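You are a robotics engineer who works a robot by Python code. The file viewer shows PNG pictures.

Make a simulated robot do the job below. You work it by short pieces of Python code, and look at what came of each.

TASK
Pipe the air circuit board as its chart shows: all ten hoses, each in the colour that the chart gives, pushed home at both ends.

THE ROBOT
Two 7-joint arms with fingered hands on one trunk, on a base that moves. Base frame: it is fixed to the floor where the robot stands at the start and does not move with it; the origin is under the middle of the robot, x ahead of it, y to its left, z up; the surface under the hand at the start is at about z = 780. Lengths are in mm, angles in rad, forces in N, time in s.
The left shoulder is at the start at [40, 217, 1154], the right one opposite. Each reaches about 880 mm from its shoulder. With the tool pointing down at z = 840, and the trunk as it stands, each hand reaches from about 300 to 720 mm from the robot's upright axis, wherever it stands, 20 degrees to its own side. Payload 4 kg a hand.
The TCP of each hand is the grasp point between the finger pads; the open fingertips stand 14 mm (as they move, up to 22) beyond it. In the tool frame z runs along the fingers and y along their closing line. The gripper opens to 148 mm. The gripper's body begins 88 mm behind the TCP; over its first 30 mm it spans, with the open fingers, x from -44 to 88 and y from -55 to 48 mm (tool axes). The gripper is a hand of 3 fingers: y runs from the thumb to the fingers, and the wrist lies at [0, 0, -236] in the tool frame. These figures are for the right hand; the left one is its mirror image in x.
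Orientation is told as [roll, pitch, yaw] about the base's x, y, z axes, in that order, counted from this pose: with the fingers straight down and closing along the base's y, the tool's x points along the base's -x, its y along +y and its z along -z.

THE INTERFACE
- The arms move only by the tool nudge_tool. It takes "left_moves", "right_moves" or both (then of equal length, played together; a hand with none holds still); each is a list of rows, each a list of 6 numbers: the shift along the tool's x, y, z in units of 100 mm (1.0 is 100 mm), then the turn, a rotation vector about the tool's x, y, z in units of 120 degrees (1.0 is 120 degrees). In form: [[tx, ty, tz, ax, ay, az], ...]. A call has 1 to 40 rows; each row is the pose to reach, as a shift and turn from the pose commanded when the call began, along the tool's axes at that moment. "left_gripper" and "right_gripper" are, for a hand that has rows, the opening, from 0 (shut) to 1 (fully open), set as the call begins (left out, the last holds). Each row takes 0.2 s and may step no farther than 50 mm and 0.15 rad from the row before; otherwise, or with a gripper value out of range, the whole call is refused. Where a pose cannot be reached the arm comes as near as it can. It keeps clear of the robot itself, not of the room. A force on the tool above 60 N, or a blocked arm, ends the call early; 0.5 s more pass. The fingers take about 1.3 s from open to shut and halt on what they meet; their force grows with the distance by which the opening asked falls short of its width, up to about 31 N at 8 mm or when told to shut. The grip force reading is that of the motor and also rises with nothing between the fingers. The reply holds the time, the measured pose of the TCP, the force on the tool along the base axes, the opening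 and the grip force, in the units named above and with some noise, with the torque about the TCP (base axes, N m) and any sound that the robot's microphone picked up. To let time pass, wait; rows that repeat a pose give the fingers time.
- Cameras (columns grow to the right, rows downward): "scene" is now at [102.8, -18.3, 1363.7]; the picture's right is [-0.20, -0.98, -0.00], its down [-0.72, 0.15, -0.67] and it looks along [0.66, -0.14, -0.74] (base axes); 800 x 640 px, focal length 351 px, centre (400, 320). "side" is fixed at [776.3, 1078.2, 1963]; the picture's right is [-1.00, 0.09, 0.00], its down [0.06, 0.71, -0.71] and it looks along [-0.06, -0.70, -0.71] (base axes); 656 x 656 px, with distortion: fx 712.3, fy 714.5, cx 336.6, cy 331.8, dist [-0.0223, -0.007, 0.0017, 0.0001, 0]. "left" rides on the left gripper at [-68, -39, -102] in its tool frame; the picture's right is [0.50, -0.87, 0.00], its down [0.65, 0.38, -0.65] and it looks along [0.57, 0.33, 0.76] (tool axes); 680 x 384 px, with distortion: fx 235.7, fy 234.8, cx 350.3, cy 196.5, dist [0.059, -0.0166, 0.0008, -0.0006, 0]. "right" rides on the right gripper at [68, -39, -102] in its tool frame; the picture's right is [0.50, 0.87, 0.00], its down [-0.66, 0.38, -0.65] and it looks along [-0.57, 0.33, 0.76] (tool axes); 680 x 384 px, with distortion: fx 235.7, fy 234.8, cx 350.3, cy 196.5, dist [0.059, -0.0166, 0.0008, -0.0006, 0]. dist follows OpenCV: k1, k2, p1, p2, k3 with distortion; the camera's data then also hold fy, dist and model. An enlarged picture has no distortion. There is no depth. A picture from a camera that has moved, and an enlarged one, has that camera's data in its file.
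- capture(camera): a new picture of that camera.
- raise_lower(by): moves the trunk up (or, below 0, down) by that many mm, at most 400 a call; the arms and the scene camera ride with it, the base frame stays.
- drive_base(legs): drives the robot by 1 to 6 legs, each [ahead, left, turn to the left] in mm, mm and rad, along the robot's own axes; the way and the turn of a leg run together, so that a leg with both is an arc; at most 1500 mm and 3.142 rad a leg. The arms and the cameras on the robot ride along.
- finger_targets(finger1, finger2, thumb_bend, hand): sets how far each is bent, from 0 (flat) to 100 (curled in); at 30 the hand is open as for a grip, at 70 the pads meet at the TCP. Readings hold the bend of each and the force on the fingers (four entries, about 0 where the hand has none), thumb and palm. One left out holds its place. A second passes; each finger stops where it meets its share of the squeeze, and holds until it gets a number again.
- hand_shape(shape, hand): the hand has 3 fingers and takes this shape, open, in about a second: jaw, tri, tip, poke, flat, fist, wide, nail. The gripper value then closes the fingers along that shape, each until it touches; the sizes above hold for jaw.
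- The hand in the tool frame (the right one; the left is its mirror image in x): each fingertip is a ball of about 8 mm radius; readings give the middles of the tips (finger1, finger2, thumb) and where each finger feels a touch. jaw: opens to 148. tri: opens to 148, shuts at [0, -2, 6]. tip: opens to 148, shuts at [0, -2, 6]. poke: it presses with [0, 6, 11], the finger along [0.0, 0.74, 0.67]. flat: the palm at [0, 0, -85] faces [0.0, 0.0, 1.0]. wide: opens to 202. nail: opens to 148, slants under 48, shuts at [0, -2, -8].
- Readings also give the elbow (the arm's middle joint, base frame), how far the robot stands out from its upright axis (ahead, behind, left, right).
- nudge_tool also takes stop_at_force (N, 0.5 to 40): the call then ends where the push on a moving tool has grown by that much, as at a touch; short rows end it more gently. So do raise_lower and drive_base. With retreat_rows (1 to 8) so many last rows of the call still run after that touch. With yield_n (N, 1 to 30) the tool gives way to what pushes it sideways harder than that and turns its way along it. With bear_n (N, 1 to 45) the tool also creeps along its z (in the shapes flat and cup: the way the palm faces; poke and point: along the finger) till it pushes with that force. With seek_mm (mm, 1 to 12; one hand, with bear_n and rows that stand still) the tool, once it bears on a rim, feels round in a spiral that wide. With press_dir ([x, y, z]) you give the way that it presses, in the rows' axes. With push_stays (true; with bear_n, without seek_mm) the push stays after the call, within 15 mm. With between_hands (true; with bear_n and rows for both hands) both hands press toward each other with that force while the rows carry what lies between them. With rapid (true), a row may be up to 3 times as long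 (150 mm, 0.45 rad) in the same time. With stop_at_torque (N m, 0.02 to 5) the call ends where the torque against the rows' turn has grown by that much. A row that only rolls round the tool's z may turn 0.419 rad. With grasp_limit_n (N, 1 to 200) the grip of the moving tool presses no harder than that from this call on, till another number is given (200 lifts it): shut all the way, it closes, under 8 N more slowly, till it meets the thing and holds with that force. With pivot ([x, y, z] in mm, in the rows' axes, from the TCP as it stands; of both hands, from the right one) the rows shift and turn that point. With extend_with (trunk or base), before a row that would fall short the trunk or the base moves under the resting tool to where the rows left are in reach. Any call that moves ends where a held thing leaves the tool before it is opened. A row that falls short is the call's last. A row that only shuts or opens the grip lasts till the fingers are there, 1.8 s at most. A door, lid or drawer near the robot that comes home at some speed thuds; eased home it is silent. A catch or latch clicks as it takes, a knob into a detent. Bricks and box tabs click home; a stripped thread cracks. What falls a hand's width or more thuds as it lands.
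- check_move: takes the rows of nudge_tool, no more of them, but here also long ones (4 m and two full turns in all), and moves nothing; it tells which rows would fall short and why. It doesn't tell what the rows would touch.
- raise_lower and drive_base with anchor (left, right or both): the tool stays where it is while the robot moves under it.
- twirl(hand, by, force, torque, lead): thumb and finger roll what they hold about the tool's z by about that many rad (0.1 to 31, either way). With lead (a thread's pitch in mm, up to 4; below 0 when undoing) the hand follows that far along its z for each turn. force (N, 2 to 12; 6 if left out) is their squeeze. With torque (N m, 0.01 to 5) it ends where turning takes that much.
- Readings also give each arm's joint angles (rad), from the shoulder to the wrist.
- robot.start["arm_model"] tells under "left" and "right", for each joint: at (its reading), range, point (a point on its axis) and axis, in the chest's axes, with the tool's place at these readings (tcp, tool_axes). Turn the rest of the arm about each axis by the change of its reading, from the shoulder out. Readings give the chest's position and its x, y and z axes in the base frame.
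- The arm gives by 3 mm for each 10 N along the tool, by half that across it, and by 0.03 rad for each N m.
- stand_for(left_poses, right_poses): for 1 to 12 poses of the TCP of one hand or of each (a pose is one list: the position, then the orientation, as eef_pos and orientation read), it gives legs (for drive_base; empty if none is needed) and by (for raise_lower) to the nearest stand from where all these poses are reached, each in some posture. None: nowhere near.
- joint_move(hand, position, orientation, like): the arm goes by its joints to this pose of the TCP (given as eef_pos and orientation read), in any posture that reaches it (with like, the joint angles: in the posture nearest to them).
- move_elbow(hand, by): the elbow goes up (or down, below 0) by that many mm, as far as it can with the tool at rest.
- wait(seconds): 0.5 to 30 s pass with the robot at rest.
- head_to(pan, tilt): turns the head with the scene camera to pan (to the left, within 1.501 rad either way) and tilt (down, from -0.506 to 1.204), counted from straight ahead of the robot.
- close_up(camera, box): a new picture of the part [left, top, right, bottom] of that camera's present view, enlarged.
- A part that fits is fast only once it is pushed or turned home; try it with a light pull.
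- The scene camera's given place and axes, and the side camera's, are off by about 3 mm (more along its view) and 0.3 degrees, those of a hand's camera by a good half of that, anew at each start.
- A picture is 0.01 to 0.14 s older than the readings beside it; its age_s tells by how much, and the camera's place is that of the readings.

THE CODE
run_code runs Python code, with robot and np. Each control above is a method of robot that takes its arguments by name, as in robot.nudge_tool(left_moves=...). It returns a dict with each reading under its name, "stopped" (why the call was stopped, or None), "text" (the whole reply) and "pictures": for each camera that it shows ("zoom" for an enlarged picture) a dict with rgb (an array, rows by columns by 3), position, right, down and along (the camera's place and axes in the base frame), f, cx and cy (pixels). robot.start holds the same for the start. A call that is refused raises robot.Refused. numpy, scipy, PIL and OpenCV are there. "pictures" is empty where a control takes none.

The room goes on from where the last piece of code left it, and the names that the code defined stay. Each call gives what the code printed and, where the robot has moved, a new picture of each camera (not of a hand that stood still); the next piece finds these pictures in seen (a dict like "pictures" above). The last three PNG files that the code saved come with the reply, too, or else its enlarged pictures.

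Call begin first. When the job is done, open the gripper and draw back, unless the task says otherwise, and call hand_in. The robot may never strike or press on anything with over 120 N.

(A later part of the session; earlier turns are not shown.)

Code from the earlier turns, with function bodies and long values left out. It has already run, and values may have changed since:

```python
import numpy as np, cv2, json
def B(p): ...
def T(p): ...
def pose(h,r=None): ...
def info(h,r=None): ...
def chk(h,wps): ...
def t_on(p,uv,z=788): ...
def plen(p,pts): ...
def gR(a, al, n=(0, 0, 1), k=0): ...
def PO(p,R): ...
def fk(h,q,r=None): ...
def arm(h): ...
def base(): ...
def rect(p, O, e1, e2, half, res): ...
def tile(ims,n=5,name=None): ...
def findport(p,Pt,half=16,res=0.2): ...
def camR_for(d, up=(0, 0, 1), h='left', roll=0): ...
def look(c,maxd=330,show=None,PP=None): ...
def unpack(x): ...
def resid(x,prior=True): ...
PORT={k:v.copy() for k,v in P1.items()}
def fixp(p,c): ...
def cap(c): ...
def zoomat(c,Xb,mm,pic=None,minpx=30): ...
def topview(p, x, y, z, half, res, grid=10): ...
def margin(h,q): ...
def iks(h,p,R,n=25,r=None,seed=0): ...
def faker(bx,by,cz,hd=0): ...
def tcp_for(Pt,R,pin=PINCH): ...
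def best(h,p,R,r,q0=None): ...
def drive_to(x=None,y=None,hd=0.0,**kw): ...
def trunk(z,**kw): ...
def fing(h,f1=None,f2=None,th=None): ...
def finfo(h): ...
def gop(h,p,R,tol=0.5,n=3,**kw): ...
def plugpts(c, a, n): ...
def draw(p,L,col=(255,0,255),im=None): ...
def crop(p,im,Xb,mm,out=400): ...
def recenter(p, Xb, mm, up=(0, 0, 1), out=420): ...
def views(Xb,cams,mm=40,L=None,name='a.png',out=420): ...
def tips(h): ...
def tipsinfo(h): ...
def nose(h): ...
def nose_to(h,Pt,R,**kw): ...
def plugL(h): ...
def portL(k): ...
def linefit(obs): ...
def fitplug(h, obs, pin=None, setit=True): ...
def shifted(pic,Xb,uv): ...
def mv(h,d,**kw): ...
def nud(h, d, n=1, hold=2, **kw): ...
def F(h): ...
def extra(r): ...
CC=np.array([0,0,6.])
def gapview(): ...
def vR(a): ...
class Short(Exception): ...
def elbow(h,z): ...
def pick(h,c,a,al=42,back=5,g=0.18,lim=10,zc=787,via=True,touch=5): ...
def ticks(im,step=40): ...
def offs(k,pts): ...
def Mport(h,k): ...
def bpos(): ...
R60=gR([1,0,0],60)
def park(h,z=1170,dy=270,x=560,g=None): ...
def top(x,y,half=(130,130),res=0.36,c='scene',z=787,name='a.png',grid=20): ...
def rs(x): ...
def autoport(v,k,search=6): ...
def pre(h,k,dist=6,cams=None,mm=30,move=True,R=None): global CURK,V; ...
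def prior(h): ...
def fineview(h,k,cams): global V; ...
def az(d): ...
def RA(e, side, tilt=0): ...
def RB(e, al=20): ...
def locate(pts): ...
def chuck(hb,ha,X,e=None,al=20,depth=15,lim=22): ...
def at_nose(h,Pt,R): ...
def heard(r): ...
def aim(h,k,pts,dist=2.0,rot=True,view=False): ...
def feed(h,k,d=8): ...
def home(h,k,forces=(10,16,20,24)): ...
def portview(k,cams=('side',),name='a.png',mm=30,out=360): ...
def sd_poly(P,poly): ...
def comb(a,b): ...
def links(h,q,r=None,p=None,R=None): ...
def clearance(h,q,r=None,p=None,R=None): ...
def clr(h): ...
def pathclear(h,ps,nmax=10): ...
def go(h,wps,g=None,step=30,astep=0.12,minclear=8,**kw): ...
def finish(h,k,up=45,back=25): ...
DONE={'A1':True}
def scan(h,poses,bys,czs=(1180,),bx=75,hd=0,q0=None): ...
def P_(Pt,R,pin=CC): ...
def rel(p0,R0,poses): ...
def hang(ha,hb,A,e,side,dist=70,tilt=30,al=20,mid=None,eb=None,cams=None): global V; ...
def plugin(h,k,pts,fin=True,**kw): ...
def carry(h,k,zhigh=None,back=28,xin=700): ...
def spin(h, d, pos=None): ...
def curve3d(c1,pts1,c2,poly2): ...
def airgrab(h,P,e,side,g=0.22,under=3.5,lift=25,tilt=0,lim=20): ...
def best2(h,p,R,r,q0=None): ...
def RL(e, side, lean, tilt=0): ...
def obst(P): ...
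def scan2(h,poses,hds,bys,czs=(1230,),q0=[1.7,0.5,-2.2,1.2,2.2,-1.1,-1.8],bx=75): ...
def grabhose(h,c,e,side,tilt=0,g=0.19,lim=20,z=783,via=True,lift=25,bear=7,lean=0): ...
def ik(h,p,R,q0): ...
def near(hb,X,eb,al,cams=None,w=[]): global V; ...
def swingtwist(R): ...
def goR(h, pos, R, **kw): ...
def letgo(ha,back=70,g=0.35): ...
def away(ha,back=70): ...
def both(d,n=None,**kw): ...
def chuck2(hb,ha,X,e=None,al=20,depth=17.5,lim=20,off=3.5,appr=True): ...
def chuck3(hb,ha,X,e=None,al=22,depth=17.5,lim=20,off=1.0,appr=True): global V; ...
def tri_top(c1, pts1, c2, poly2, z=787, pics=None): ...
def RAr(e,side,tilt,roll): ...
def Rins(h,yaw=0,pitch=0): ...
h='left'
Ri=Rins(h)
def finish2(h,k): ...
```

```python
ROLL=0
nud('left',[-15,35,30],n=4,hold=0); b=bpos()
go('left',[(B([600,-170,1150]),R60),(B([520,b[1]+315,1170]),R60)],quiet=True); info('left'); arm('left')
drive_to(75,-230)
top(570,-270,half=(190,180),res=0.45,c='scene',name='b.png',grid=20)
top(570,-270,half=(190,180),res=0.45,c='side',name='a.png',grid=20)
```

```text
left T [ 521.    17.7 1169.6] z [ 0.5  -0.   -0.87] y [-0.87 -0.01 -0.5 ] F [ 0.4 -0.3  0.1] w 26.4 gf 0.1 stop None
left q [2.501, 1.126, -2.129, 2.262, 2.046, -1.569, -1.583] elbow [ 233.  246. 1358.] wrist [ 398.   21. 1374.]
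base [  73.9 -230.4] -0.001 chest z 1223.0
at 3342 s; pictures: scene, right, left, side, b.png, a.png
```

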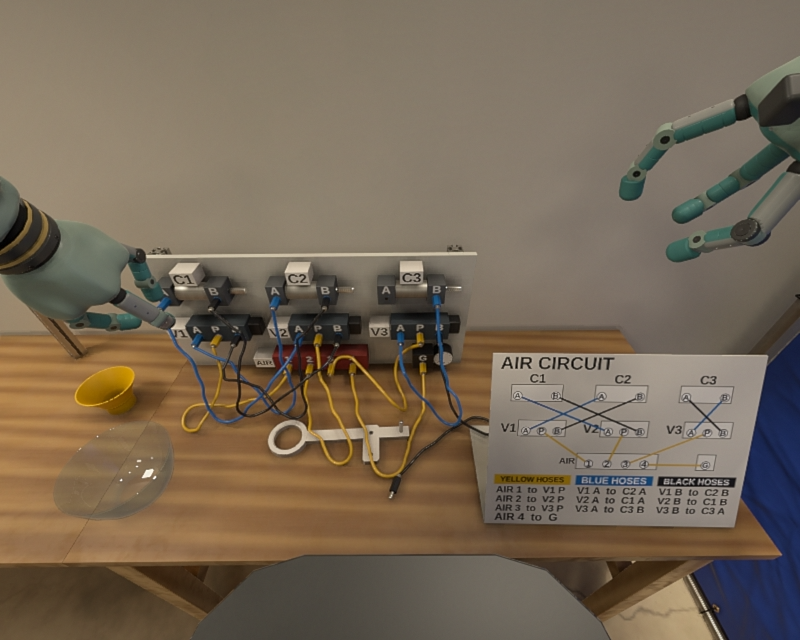

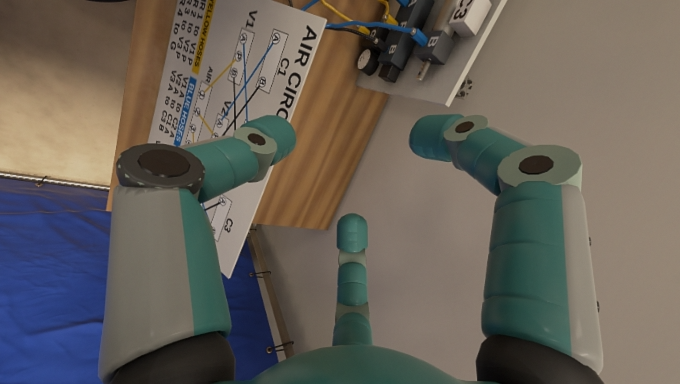

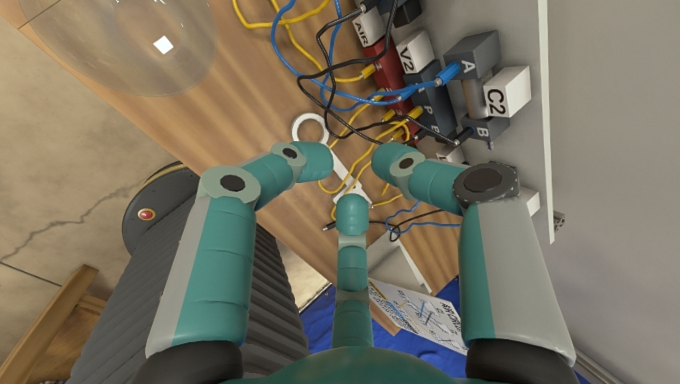

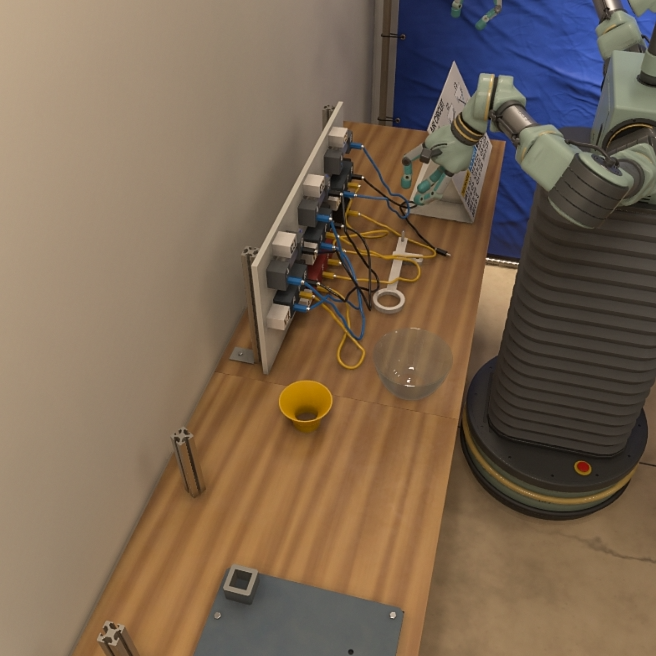

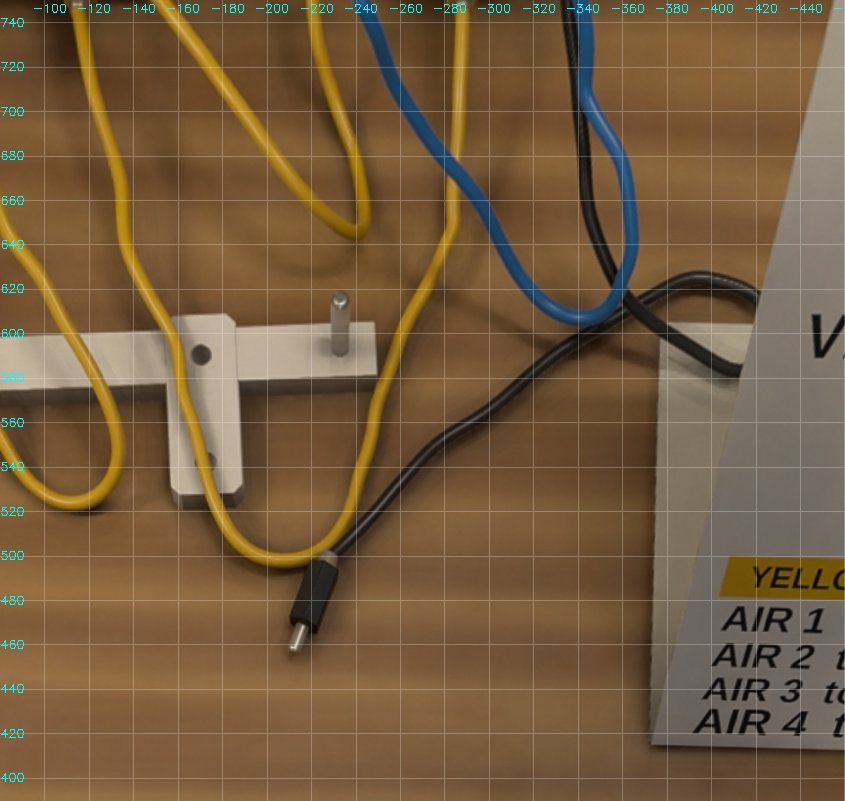

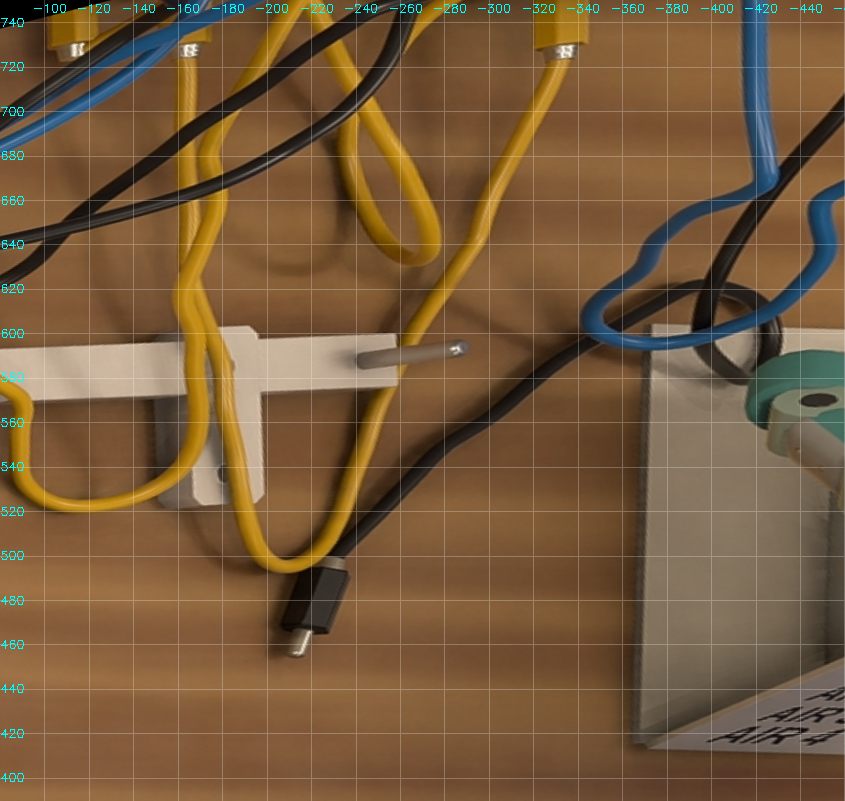

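```python
for lean in (0,-12):
    R=RL(122,1,lean); print(lean,T(R[:,2]))
    scan2('right',[(tcp_for(np.array([557,-286,783.]),R,CC),R)],[0,0.3],[-150,-230],czs=(1260,),q0=[1.709,0.164,-2.082,1.878,1.906,-1.255,1.255])
```

```text
0 [-0. -0. -1.]
0 -150 1260 0.008 m0.01 q [ 1.6  0.2 -2.6  1.5  1.9 -0.7  0.9] el [ 476. -426. 1252.] chart (18, 'fore')
0 -230 1260 0.008 m0.01 q [ 1.6  0.  -2.6  1.4  2.  -0.7  0.9] el [ 481. -434. 1249.] chart (15, 'fore')
0.3 -150 1260 0.009 m0.01 q [ 1.6  0.6 -2.6  1.8  1.5 -0.7  1.2] el [ 528. -445. 1253.] chart (10, 'fore')
0.3 -230 1260 0.009 m0.01 q [ 1.6  0.4 -2.6  1.7  1.6 -0.7  1.3] el [ 542. -444. 1255.] chart (10, 'fore')
-12 [ 0.21 -0.   -0.98]
0 -150 1260 0.005 m0.01 q [ 1.6  0.2 -2.6  1.7  1.2 -0.7  1.5] el [ 473. -439. 1251.] chart (33, 'fore')
0 -230 1260 0.005 m0.01 q [ 1.6  0.  -2.6  1.6  1.4 -0.7  1.5] el [ 481. -439. 1252.] chart (33, 'fore')
0.3 -150 1260 0.006 m0.01 q [ 1.6  0.7 -2.6  2.   1.  -0.9  1.7] el [ 526. -453. 1243.] chart (21, 'fore')
0.3 -230 1260 0.007 m0.01 q [ 1.6  0.4 -2.6  1.9  1.1 -0.9  1.9] el [ 542. -444. 1247.] chart (20, 'fore')
at 3342 s; pictures: none, as the robot has not moved
```

```python
drive_to(75,-270)
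goR('left',[490,-150,1020],RA(165,-1),g=0.2); goR('left',[481,-220,870],RA(165,-1)); info('left'); arm('left'); clr('left')
top(490,-225,half=(60,55),res=0.2,c='left',name='b.png',grid=10)
```

```text
base [  75.4 -267.3] -0.004 chest z 1223.3
left T [ 481.8 -221.8  870.8] z [ 0.  0. -1.] y [-0.26 -0.97 -0.  ] F [0.7 1.  0. ] w 30.6 gf 0.2 stop None
left q [1.785, 0.201, -2.264, 1.955, 1.808, -1.047, 0.152] elbow [ 474.   -4. 1283.] wrist [ 476. -222. 1109.]
left clear {}
at 3349 s; pictures: scene, right, left, side, b.png
```

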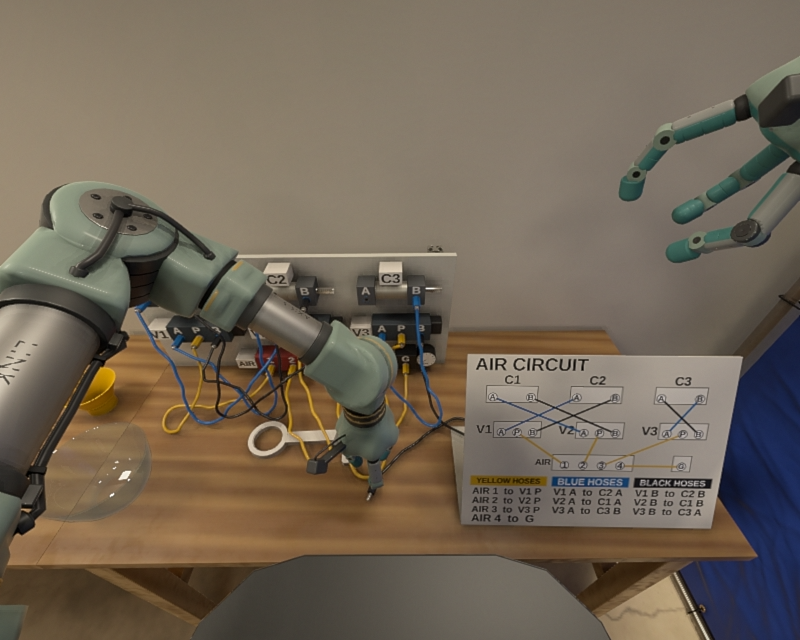

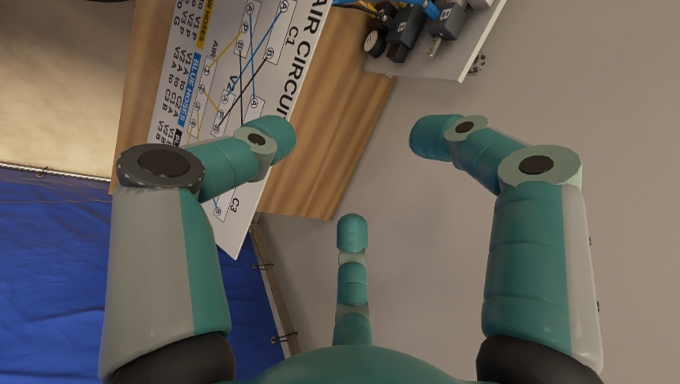

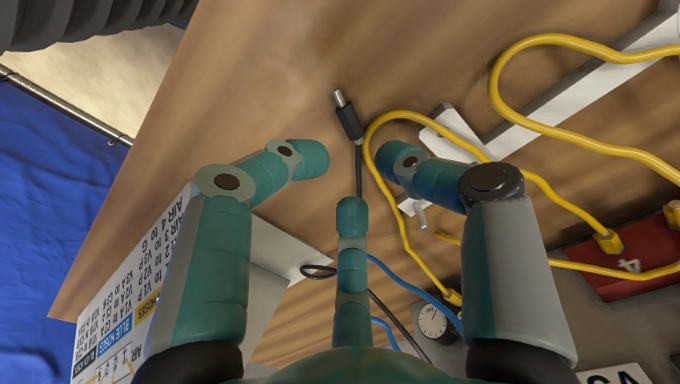

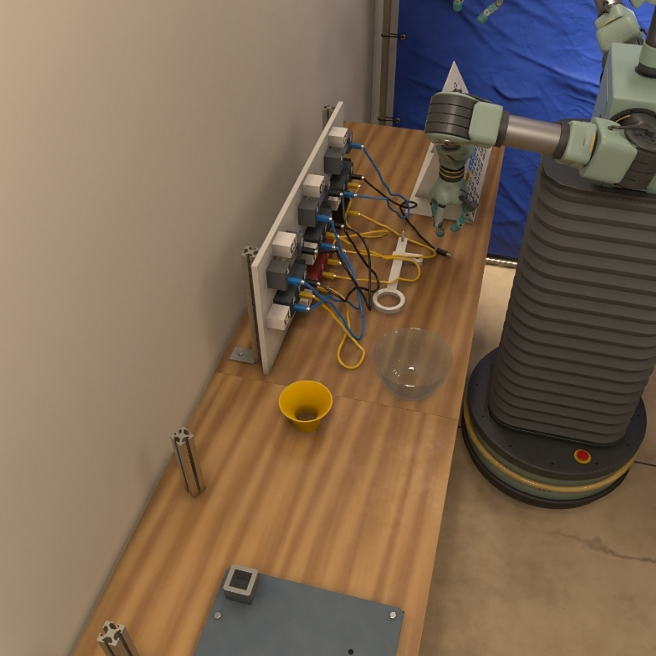

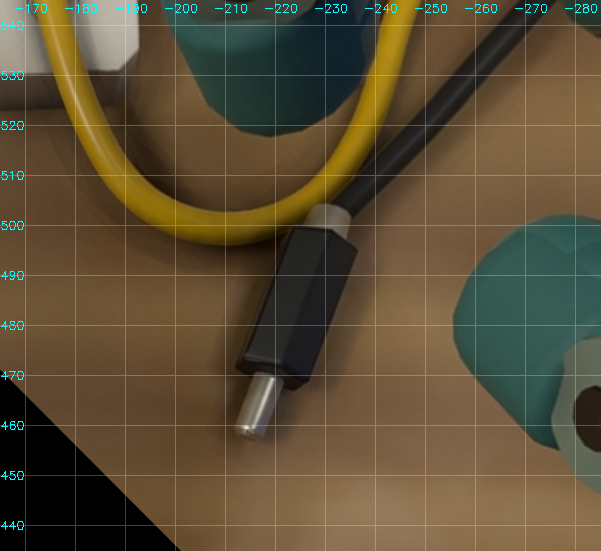

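```python
grabhose('left',(482.5,-223),163,-1,g=0.19,lim=10,via=False,lift=15); finfo('left')
```

```text
left clear {}
down: tips [[460.2, -228.5, 788.7], [496.1, -239.2, 789.0], [487.4, -202.5, 788.6]] F [-0.7 -0.3  4.9] [1.9, 1.1, 0.1, 0.0, 0.4, 0.0]
shut z [790.8 790.2 789.6] [-0.   1.7  5.7]
left clear {}
tips [[-7.9, 5.9, 1.6], [13.5, 11.5, 3.3], [0.6, -12.2, 3.4]] w 18.8 None
left bend [70.0, 66.0, 66.0] tips [[-7.9, 5.9, 1.6], [13.5, 11.5, 3.3], [0.6, -12.2, 3.4]] ff [3.6, 6.5, 0.0, 0.1, 7.2, 0.1] gf 9.7 [('left_touch', [[-5.4, 0.9, 0.2], [10.7, 5.3, 3.4], [0.9, -6.7, 2.5]])]
at 3360 s; pictures: scene, left, side
```

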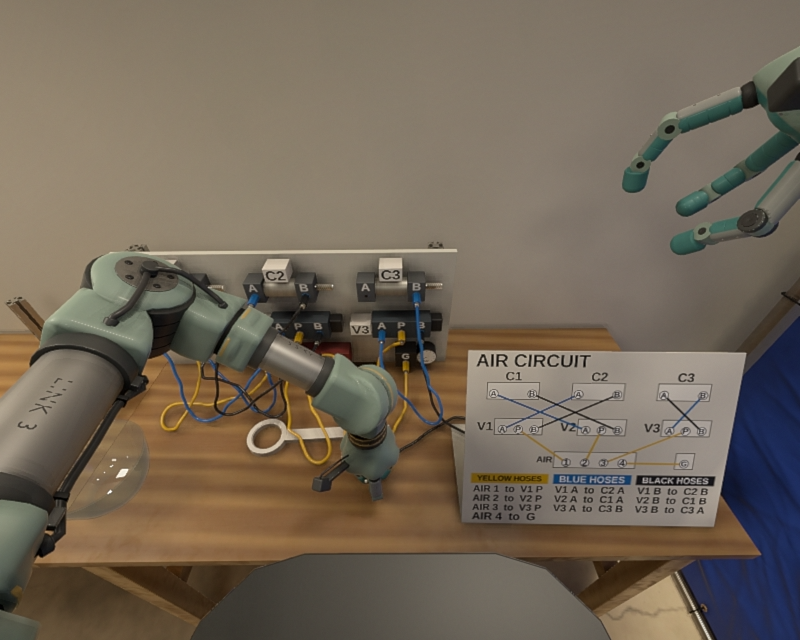

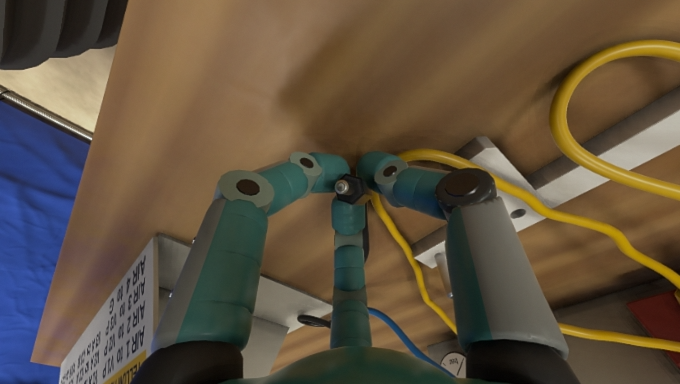

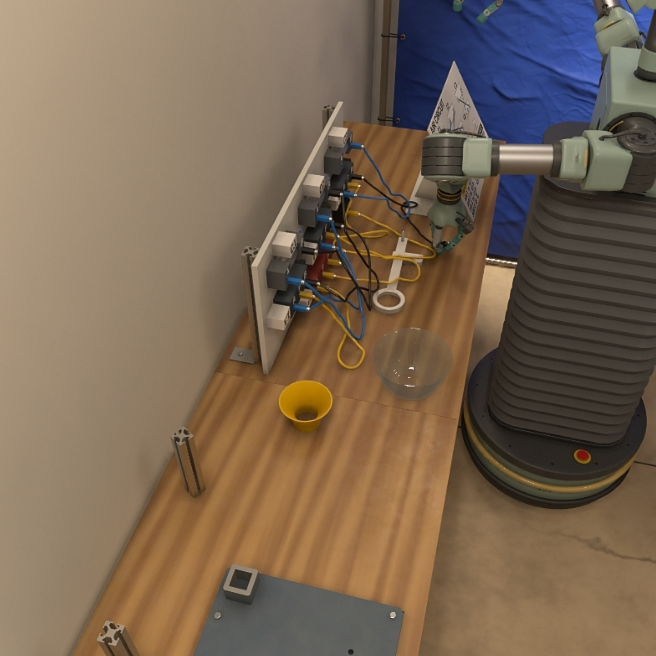

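```python
p,R=pose('left'); z=T(p)[2]
go('left',[(B([440,-215,z]),R),(B([412,-185,z]),R)],step=7,quiet=True); finfo('left'); print(F('left'))
top(540,-290,half=(160,170),res=0.45,c='scene',name='b.png',grid=20)
top(540,-290,half=(160,170),res=0.45,c='side',name='a.png',grid=20)
```

```text
left bend [71.0, 66.0, 66.0] tips [[-8.8, 5.0, 2.3], [13.5, 11.5, 3.3], [0.6, -12.2, 3.4]] ff [3.4, 6.7, 0.0, 0.0, 7.2, 0.0] gf 9.4 [('left_touch', [[-4.9, 1.8, -0.4], [10.8, 6.8, 2.9], [1.3, -7.1, 2.3]])]
[-0.46 -0.8  -0.6 ]
at 3364 s; pictures: scene, left, side, b.png, a.png
```

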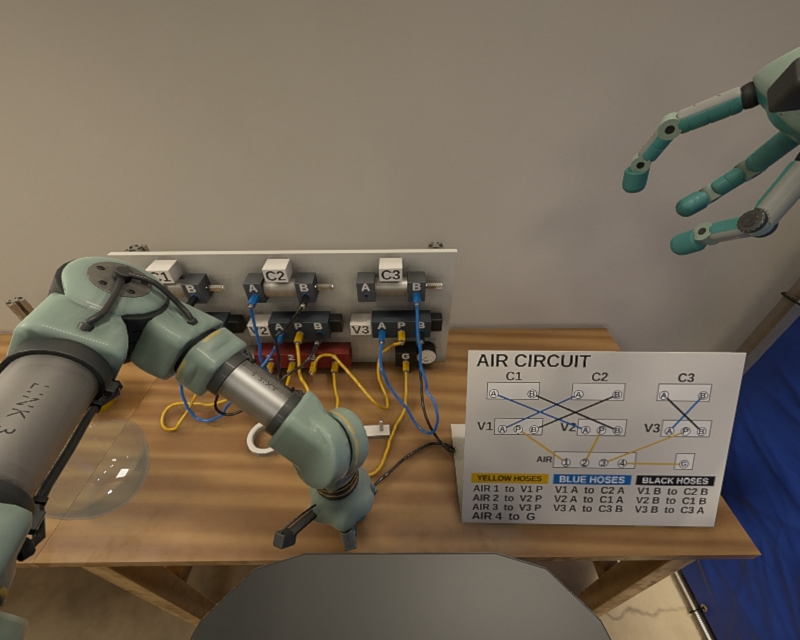

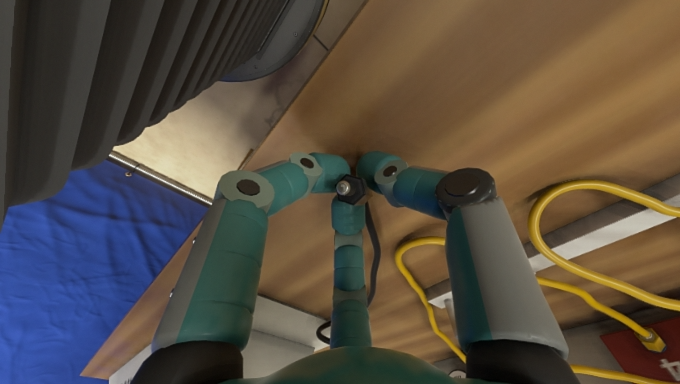

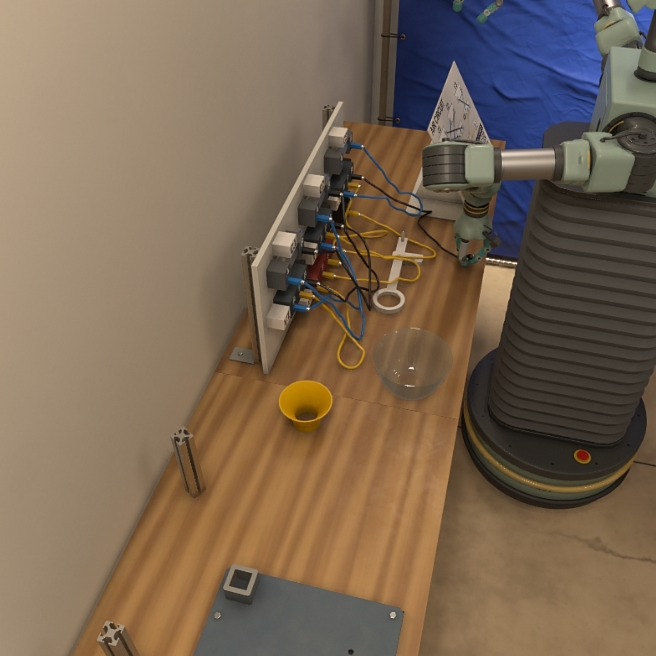

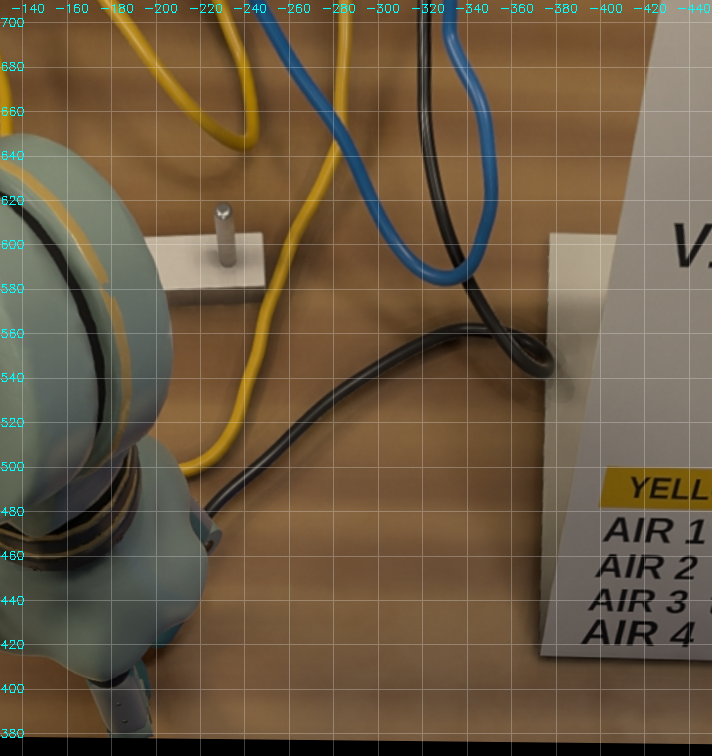

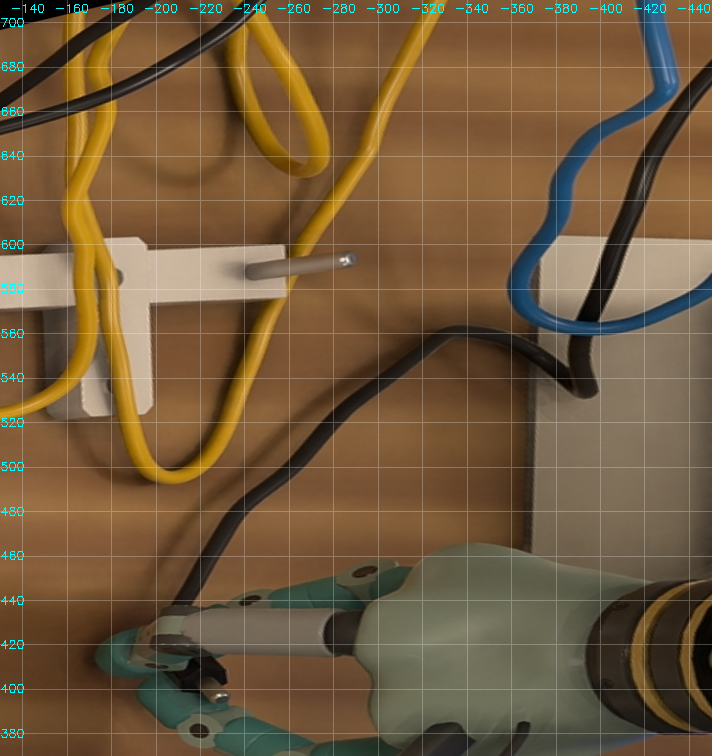

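```python
p,R=pose('left'); z=T(p)[2]
go('left',[(B([412,-222,z]),R)],step=7,quiet=True)
r=nud('left',[0,0,-18],n=6,hold=0,stop_at_force=3); print(np.array(tips('left')).round(1))
nud('left',[0,0,0],hold=6,left_gripper=0.26); nud('left',[0,0,70],n=5,hold=0)
b=bpos(); go('left',[(B([450,-130,1020]),RA(165,-1)),(B([520,b[1]+315,1170]),R60)],quiet=True)
drive_to(75,-200)
top(500,-280,half=(130,130),res=0.35,c='scene',name='b.png',grid=20)
top(500,-280,half=(130,130),res=0.35,c='side',name='a.png',grid=20)
```

```text
[[ 403.3 -224.7  790.8]
 [ 422.7 -237.4  789.8]
 [ 417.3 -211.   789.7]]
base [  72.8 -199.3] -0.003 chest z 1215.4
at 3379 s; pictures: scene, right, left, side, b.png, a.png
```

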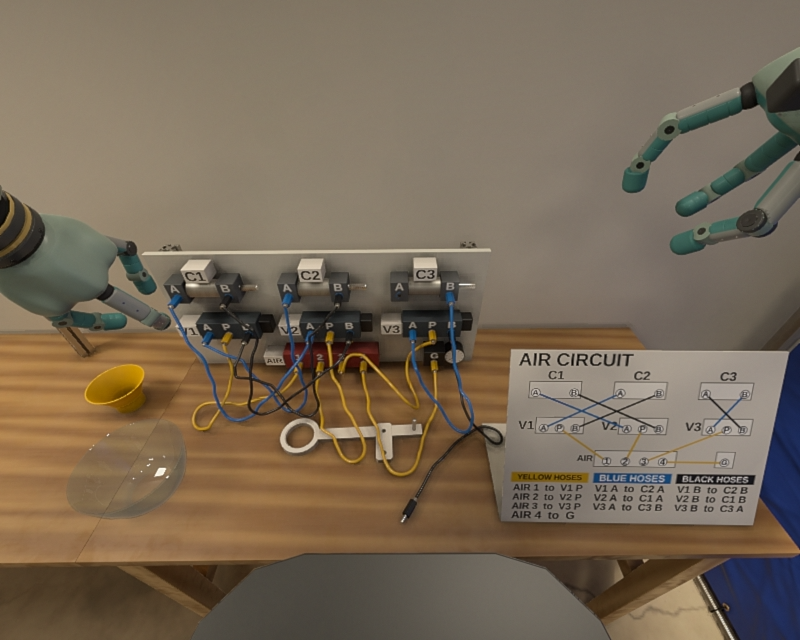

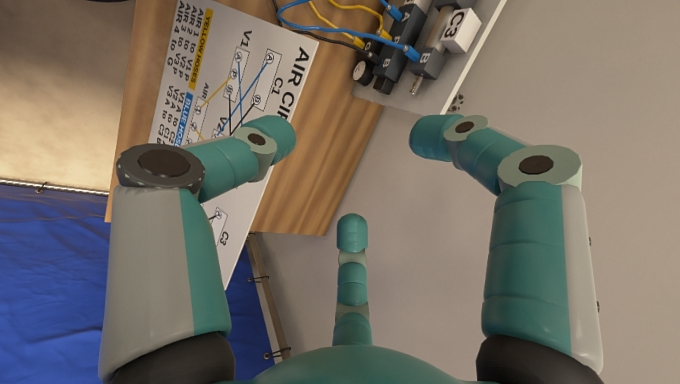

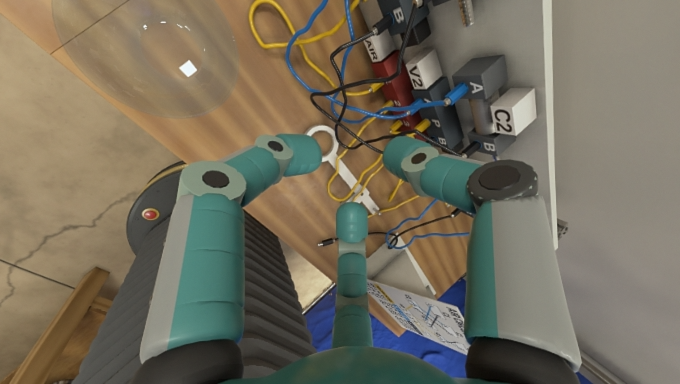

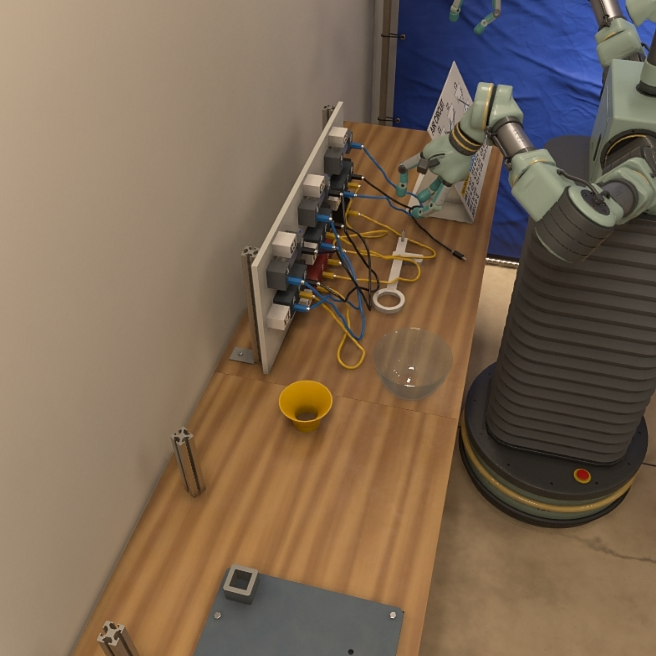

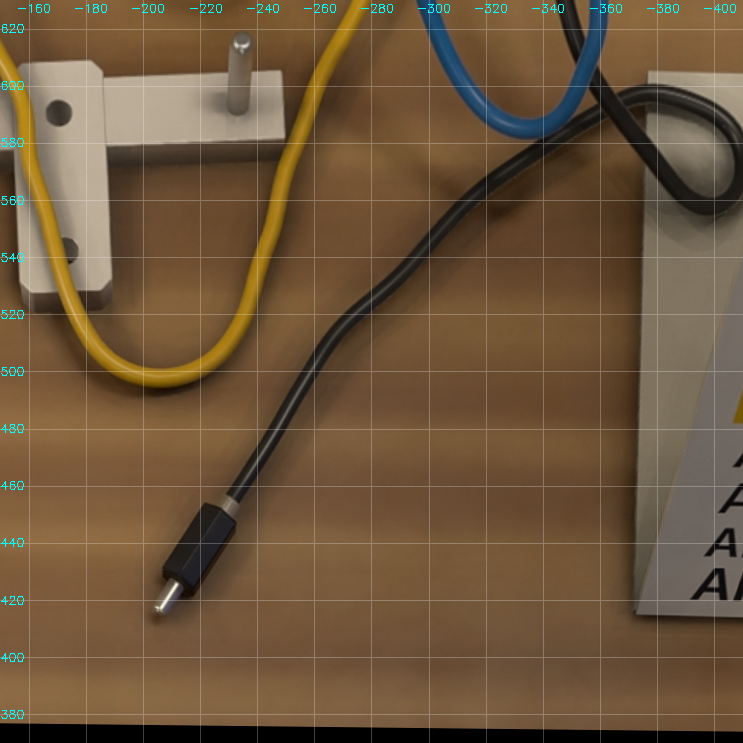

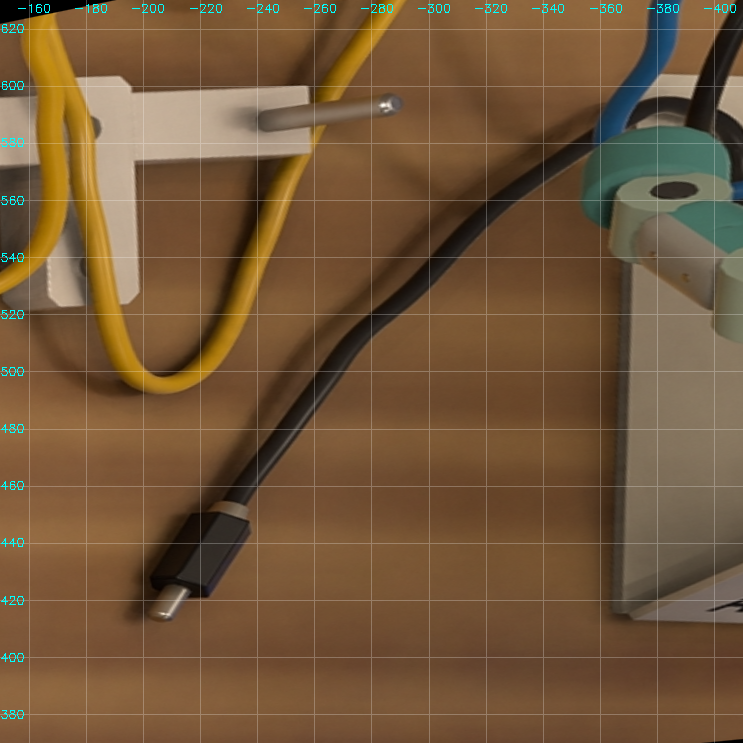

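```python
trunk(1260)
R=RA(145,1)
scan2('right',[(tcp_for(np.array([511,-266,783.]),R,CC),R)],[0],[-200],czs=(1260,),q0=[1.709,0.164,-2.082,1.878,1.906,-1.255,1.255])
goR('right',[505,-270,1150],R,g=0.19); arm('right'); elbow('right',1480)
goR('right',[508,-262,1000],R); arm('right'); elbow('right',1400); clr('right')
goR('right',[511,-266,885],R); arm('right'); elbow('right',1350); clr('right'); info('right')
top(505,-260,half=(60,55),res=0.2,c='right',name='b.png',grid=10)
```

```text
0 -200 1260 0.002 m0.01 q [ 1.6  0.1 -2.6  1.7  1.7 -0.7  0.8] el [ 481. -419. 1256.] chart (45, 'fore')
right q [2.061, 0.405, -1.812, 1.876, 2.505, -1.693, 0.934] elbow [ 421. -533. 1419.] wrist [ 502. -267. 1386.]
right q [2.267, 0.328, -2.098, 1.878, 2.557, -1.393, 0.682] elbow [ 393. -508. 1478.] wrist [ 501. -267. 1386.]
right q [1.997, 0.257, -2.224, 1.927, 2.128, -1.119, 0.792] elbow [ 447. -485. 1393.] wrist [ 505. -261. 1238.]
right q [2.028, 0.236, -2.262, 1.927, 2.145, -1.068, 0.759] elbow [ 444. -477. 1402.] wrist [ 505. -259. 1238.]
right clear {}
right q [1.7, 0.257, -2.231, 1.829, 1.827, -1.089, 0.873] elbow [ 471. -486. 1289.] wrist [ 509. -265. 1122.]
right q [1.878, 0.066, -2.539, 1.829, 1.913, -0.689, 0.73] elbow [ 469. -422. 1350.] wrist [ 509. -264. 1123.]
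right clear {'chart': (62, 'body')}
right T [ 511.9 -265.3  884.2] z [-0.  0. -1.] y [0.58 0.82 0.  ] F [-0.3 -0.9  0.7] w 27.9 gf 0.0 stop None
at 3390 s; pictures: scene, right, left, side, b.png
```

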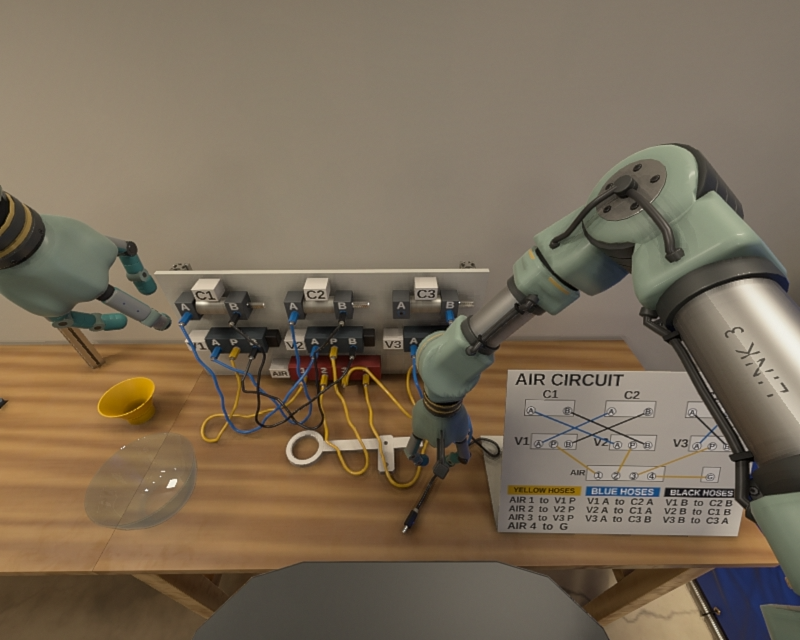

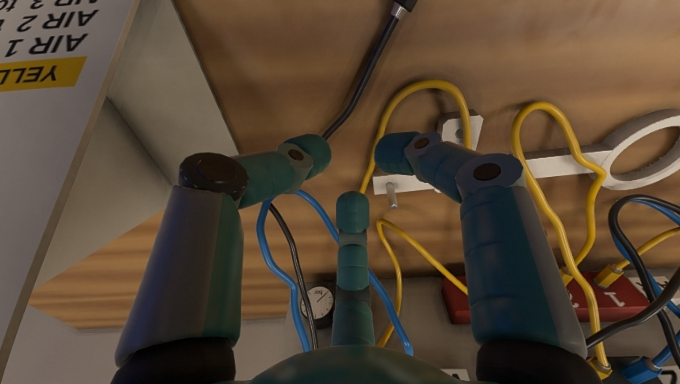

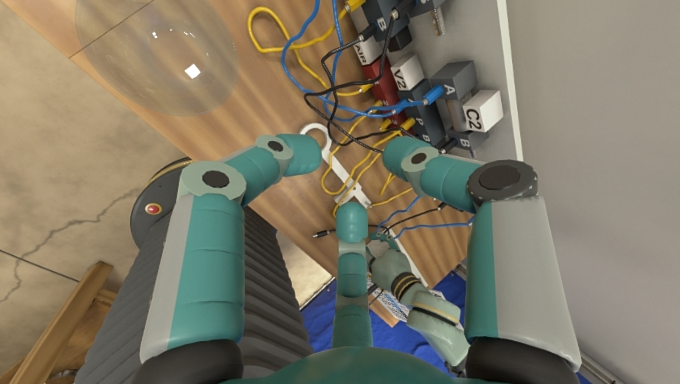

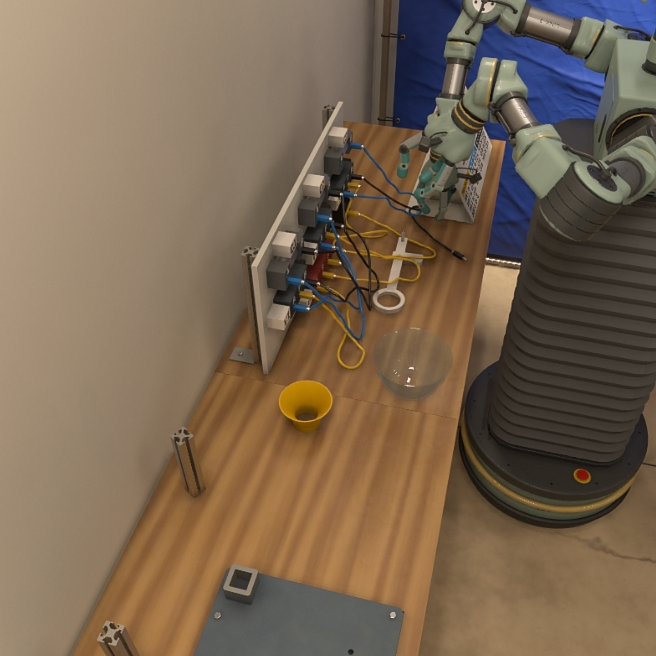

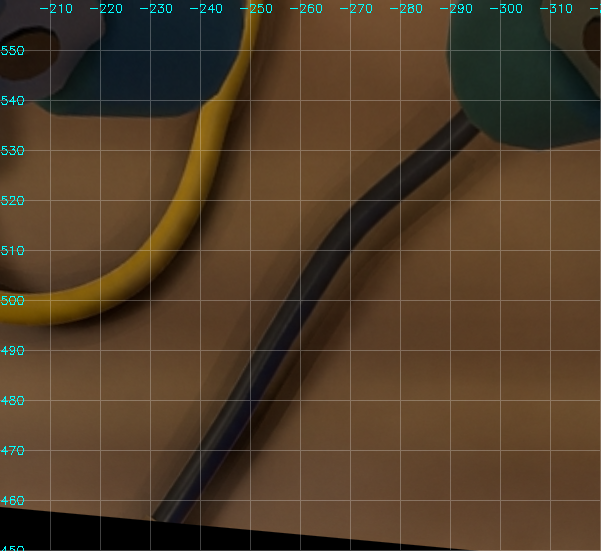

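```python
R=RA(143,1); go('right',[(B([510,-267,822]),R)],step=12,quiet=True); elbow('right',1300); clr('right')
grabhose('right',(510,-267),143,1,via=False,lift=55); clr('right'); arm('right')
V=views(B([490,-250,825]),['right','scene','side'],80,out=400)
```

```text
right q [1.682, 0.091, -2.51, 1.723, 1.737, -0.74, 0.85] elbow [ 477. -430. 1286.] wrist [ 506. -265. 1062.]
right clear {'chart': (55, 'body')}
right clear {'chart': (52, 'fore')}
down: tips [[499.8, -248.1, 794.9], [531.3, -269.6, 794.1], [495.0, -285.0, 794.3]] F [-1.1 -0.3  5.4] [0.0, 0.0, 0.0, 0.0, 0.0, 0.0]
shut z [801.4 794.3 798. ] [ 2.3 -0.4  8.2]
right clear {'chart': (36, 'fore'), 'pin': (69, 'body')}
tips [[7.7, 3.7, 0.3], [-6.6, 4.9, 6.3], [0.1, -1.0, 5.2]] w 0.2 None
right clear {'chart': (58, 'body')}
right q [1.607, 0.269, -2.199, 1.805, 1.745, -1.129, 0.944] elbow [ 472. -489. 1253.] wrist [ 505. -264. 1090.]
at 3404 s; pictures: scene, right, side, a.png
```

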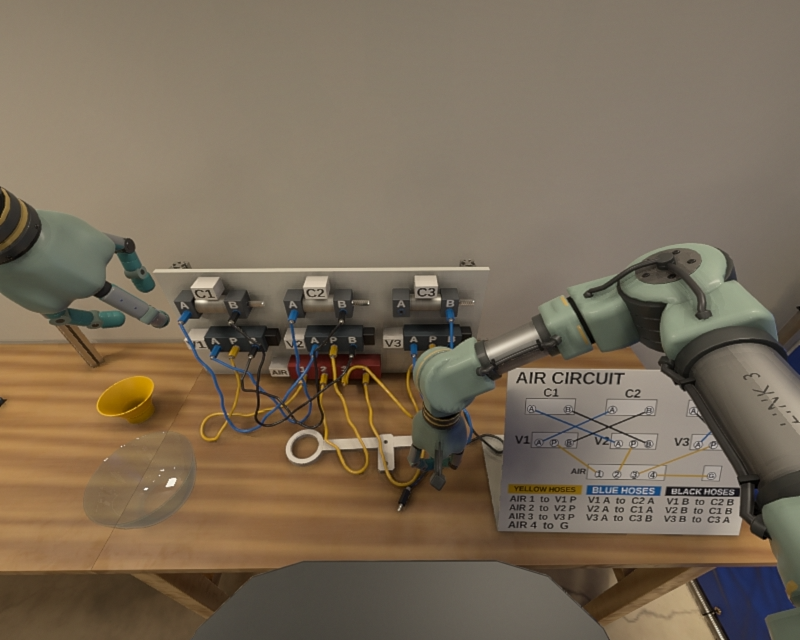

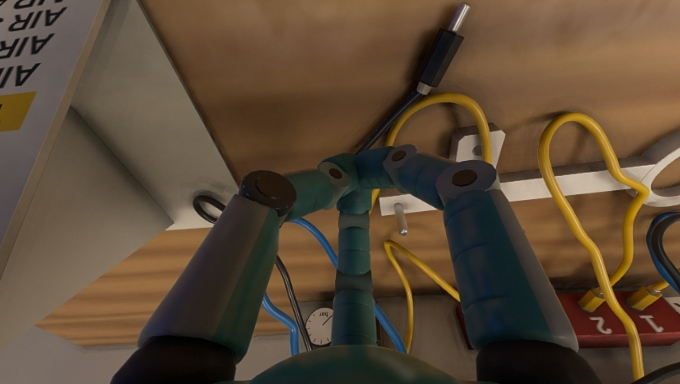

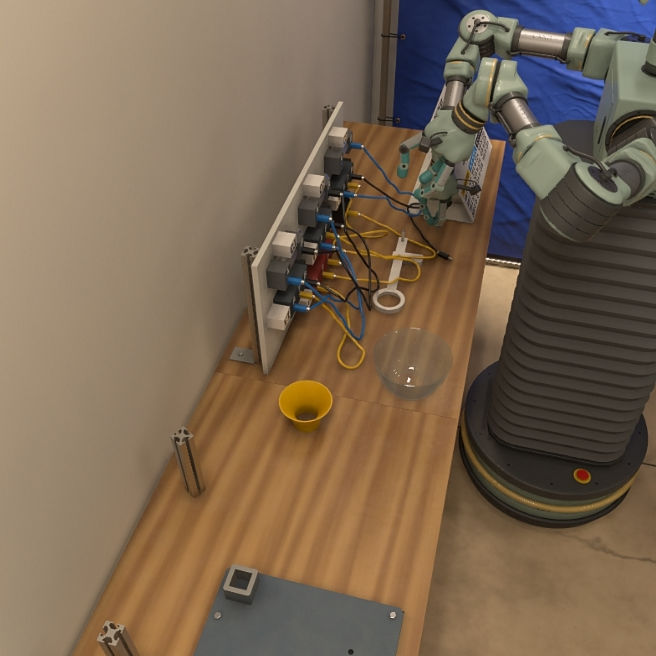

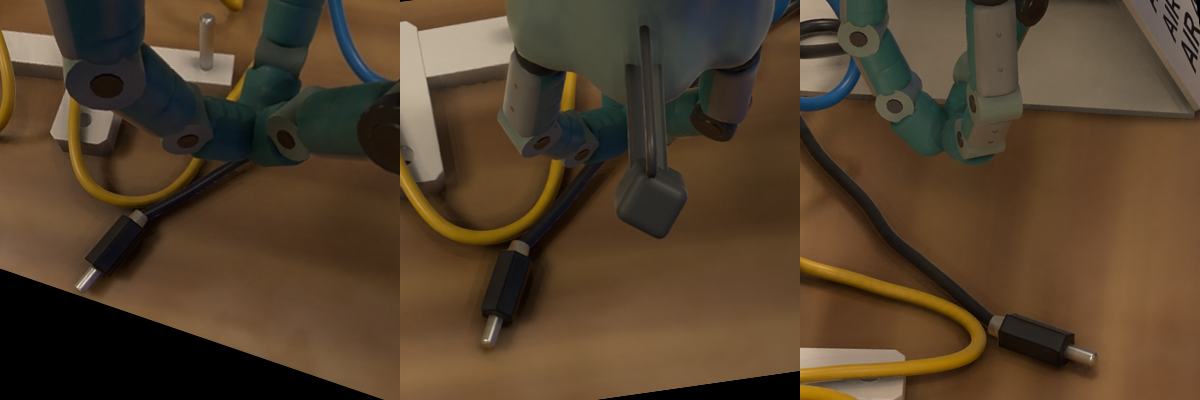

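```python
R=RA(143,1); go('right',[(B([505,-262,1000]),R),(B([505,-280,1150]),R)],g=0.3,quiet=True)
go('right',[(B([520,-470,1250]),R60)],quiet=True) if False else goR('right',[520,-470,1250],R60); info('right'); arm('right')
trunk(1225); drive_to(75,-280)
top(540,-290,half=(140,140),res=0.35,c='scene',name='b.png',grid=20)
top(540,-290,half=(140,140),res=0.35,c='side',name='a.png',grid=20)
```

```text
right T [ 520.3 -469.2 1248. ] z [ 0.5   0.   -0.86] y [-0.86  0.   -0.5 ] F [ 0.2 -0.2  0.1] w 45.2 gf 0.1 stop None
right q [2.058, 1.023, -1.422, 2.215, 2.313, -2.053, -1.262] elbow [ 298. -713. 1365.] wrist [ 396. -468. 1456.]
base [  77.  -282.6] -0.006 chest z 1224.5
at 3416 s; pictures: scene, right, left, side, b.png, a.png
```

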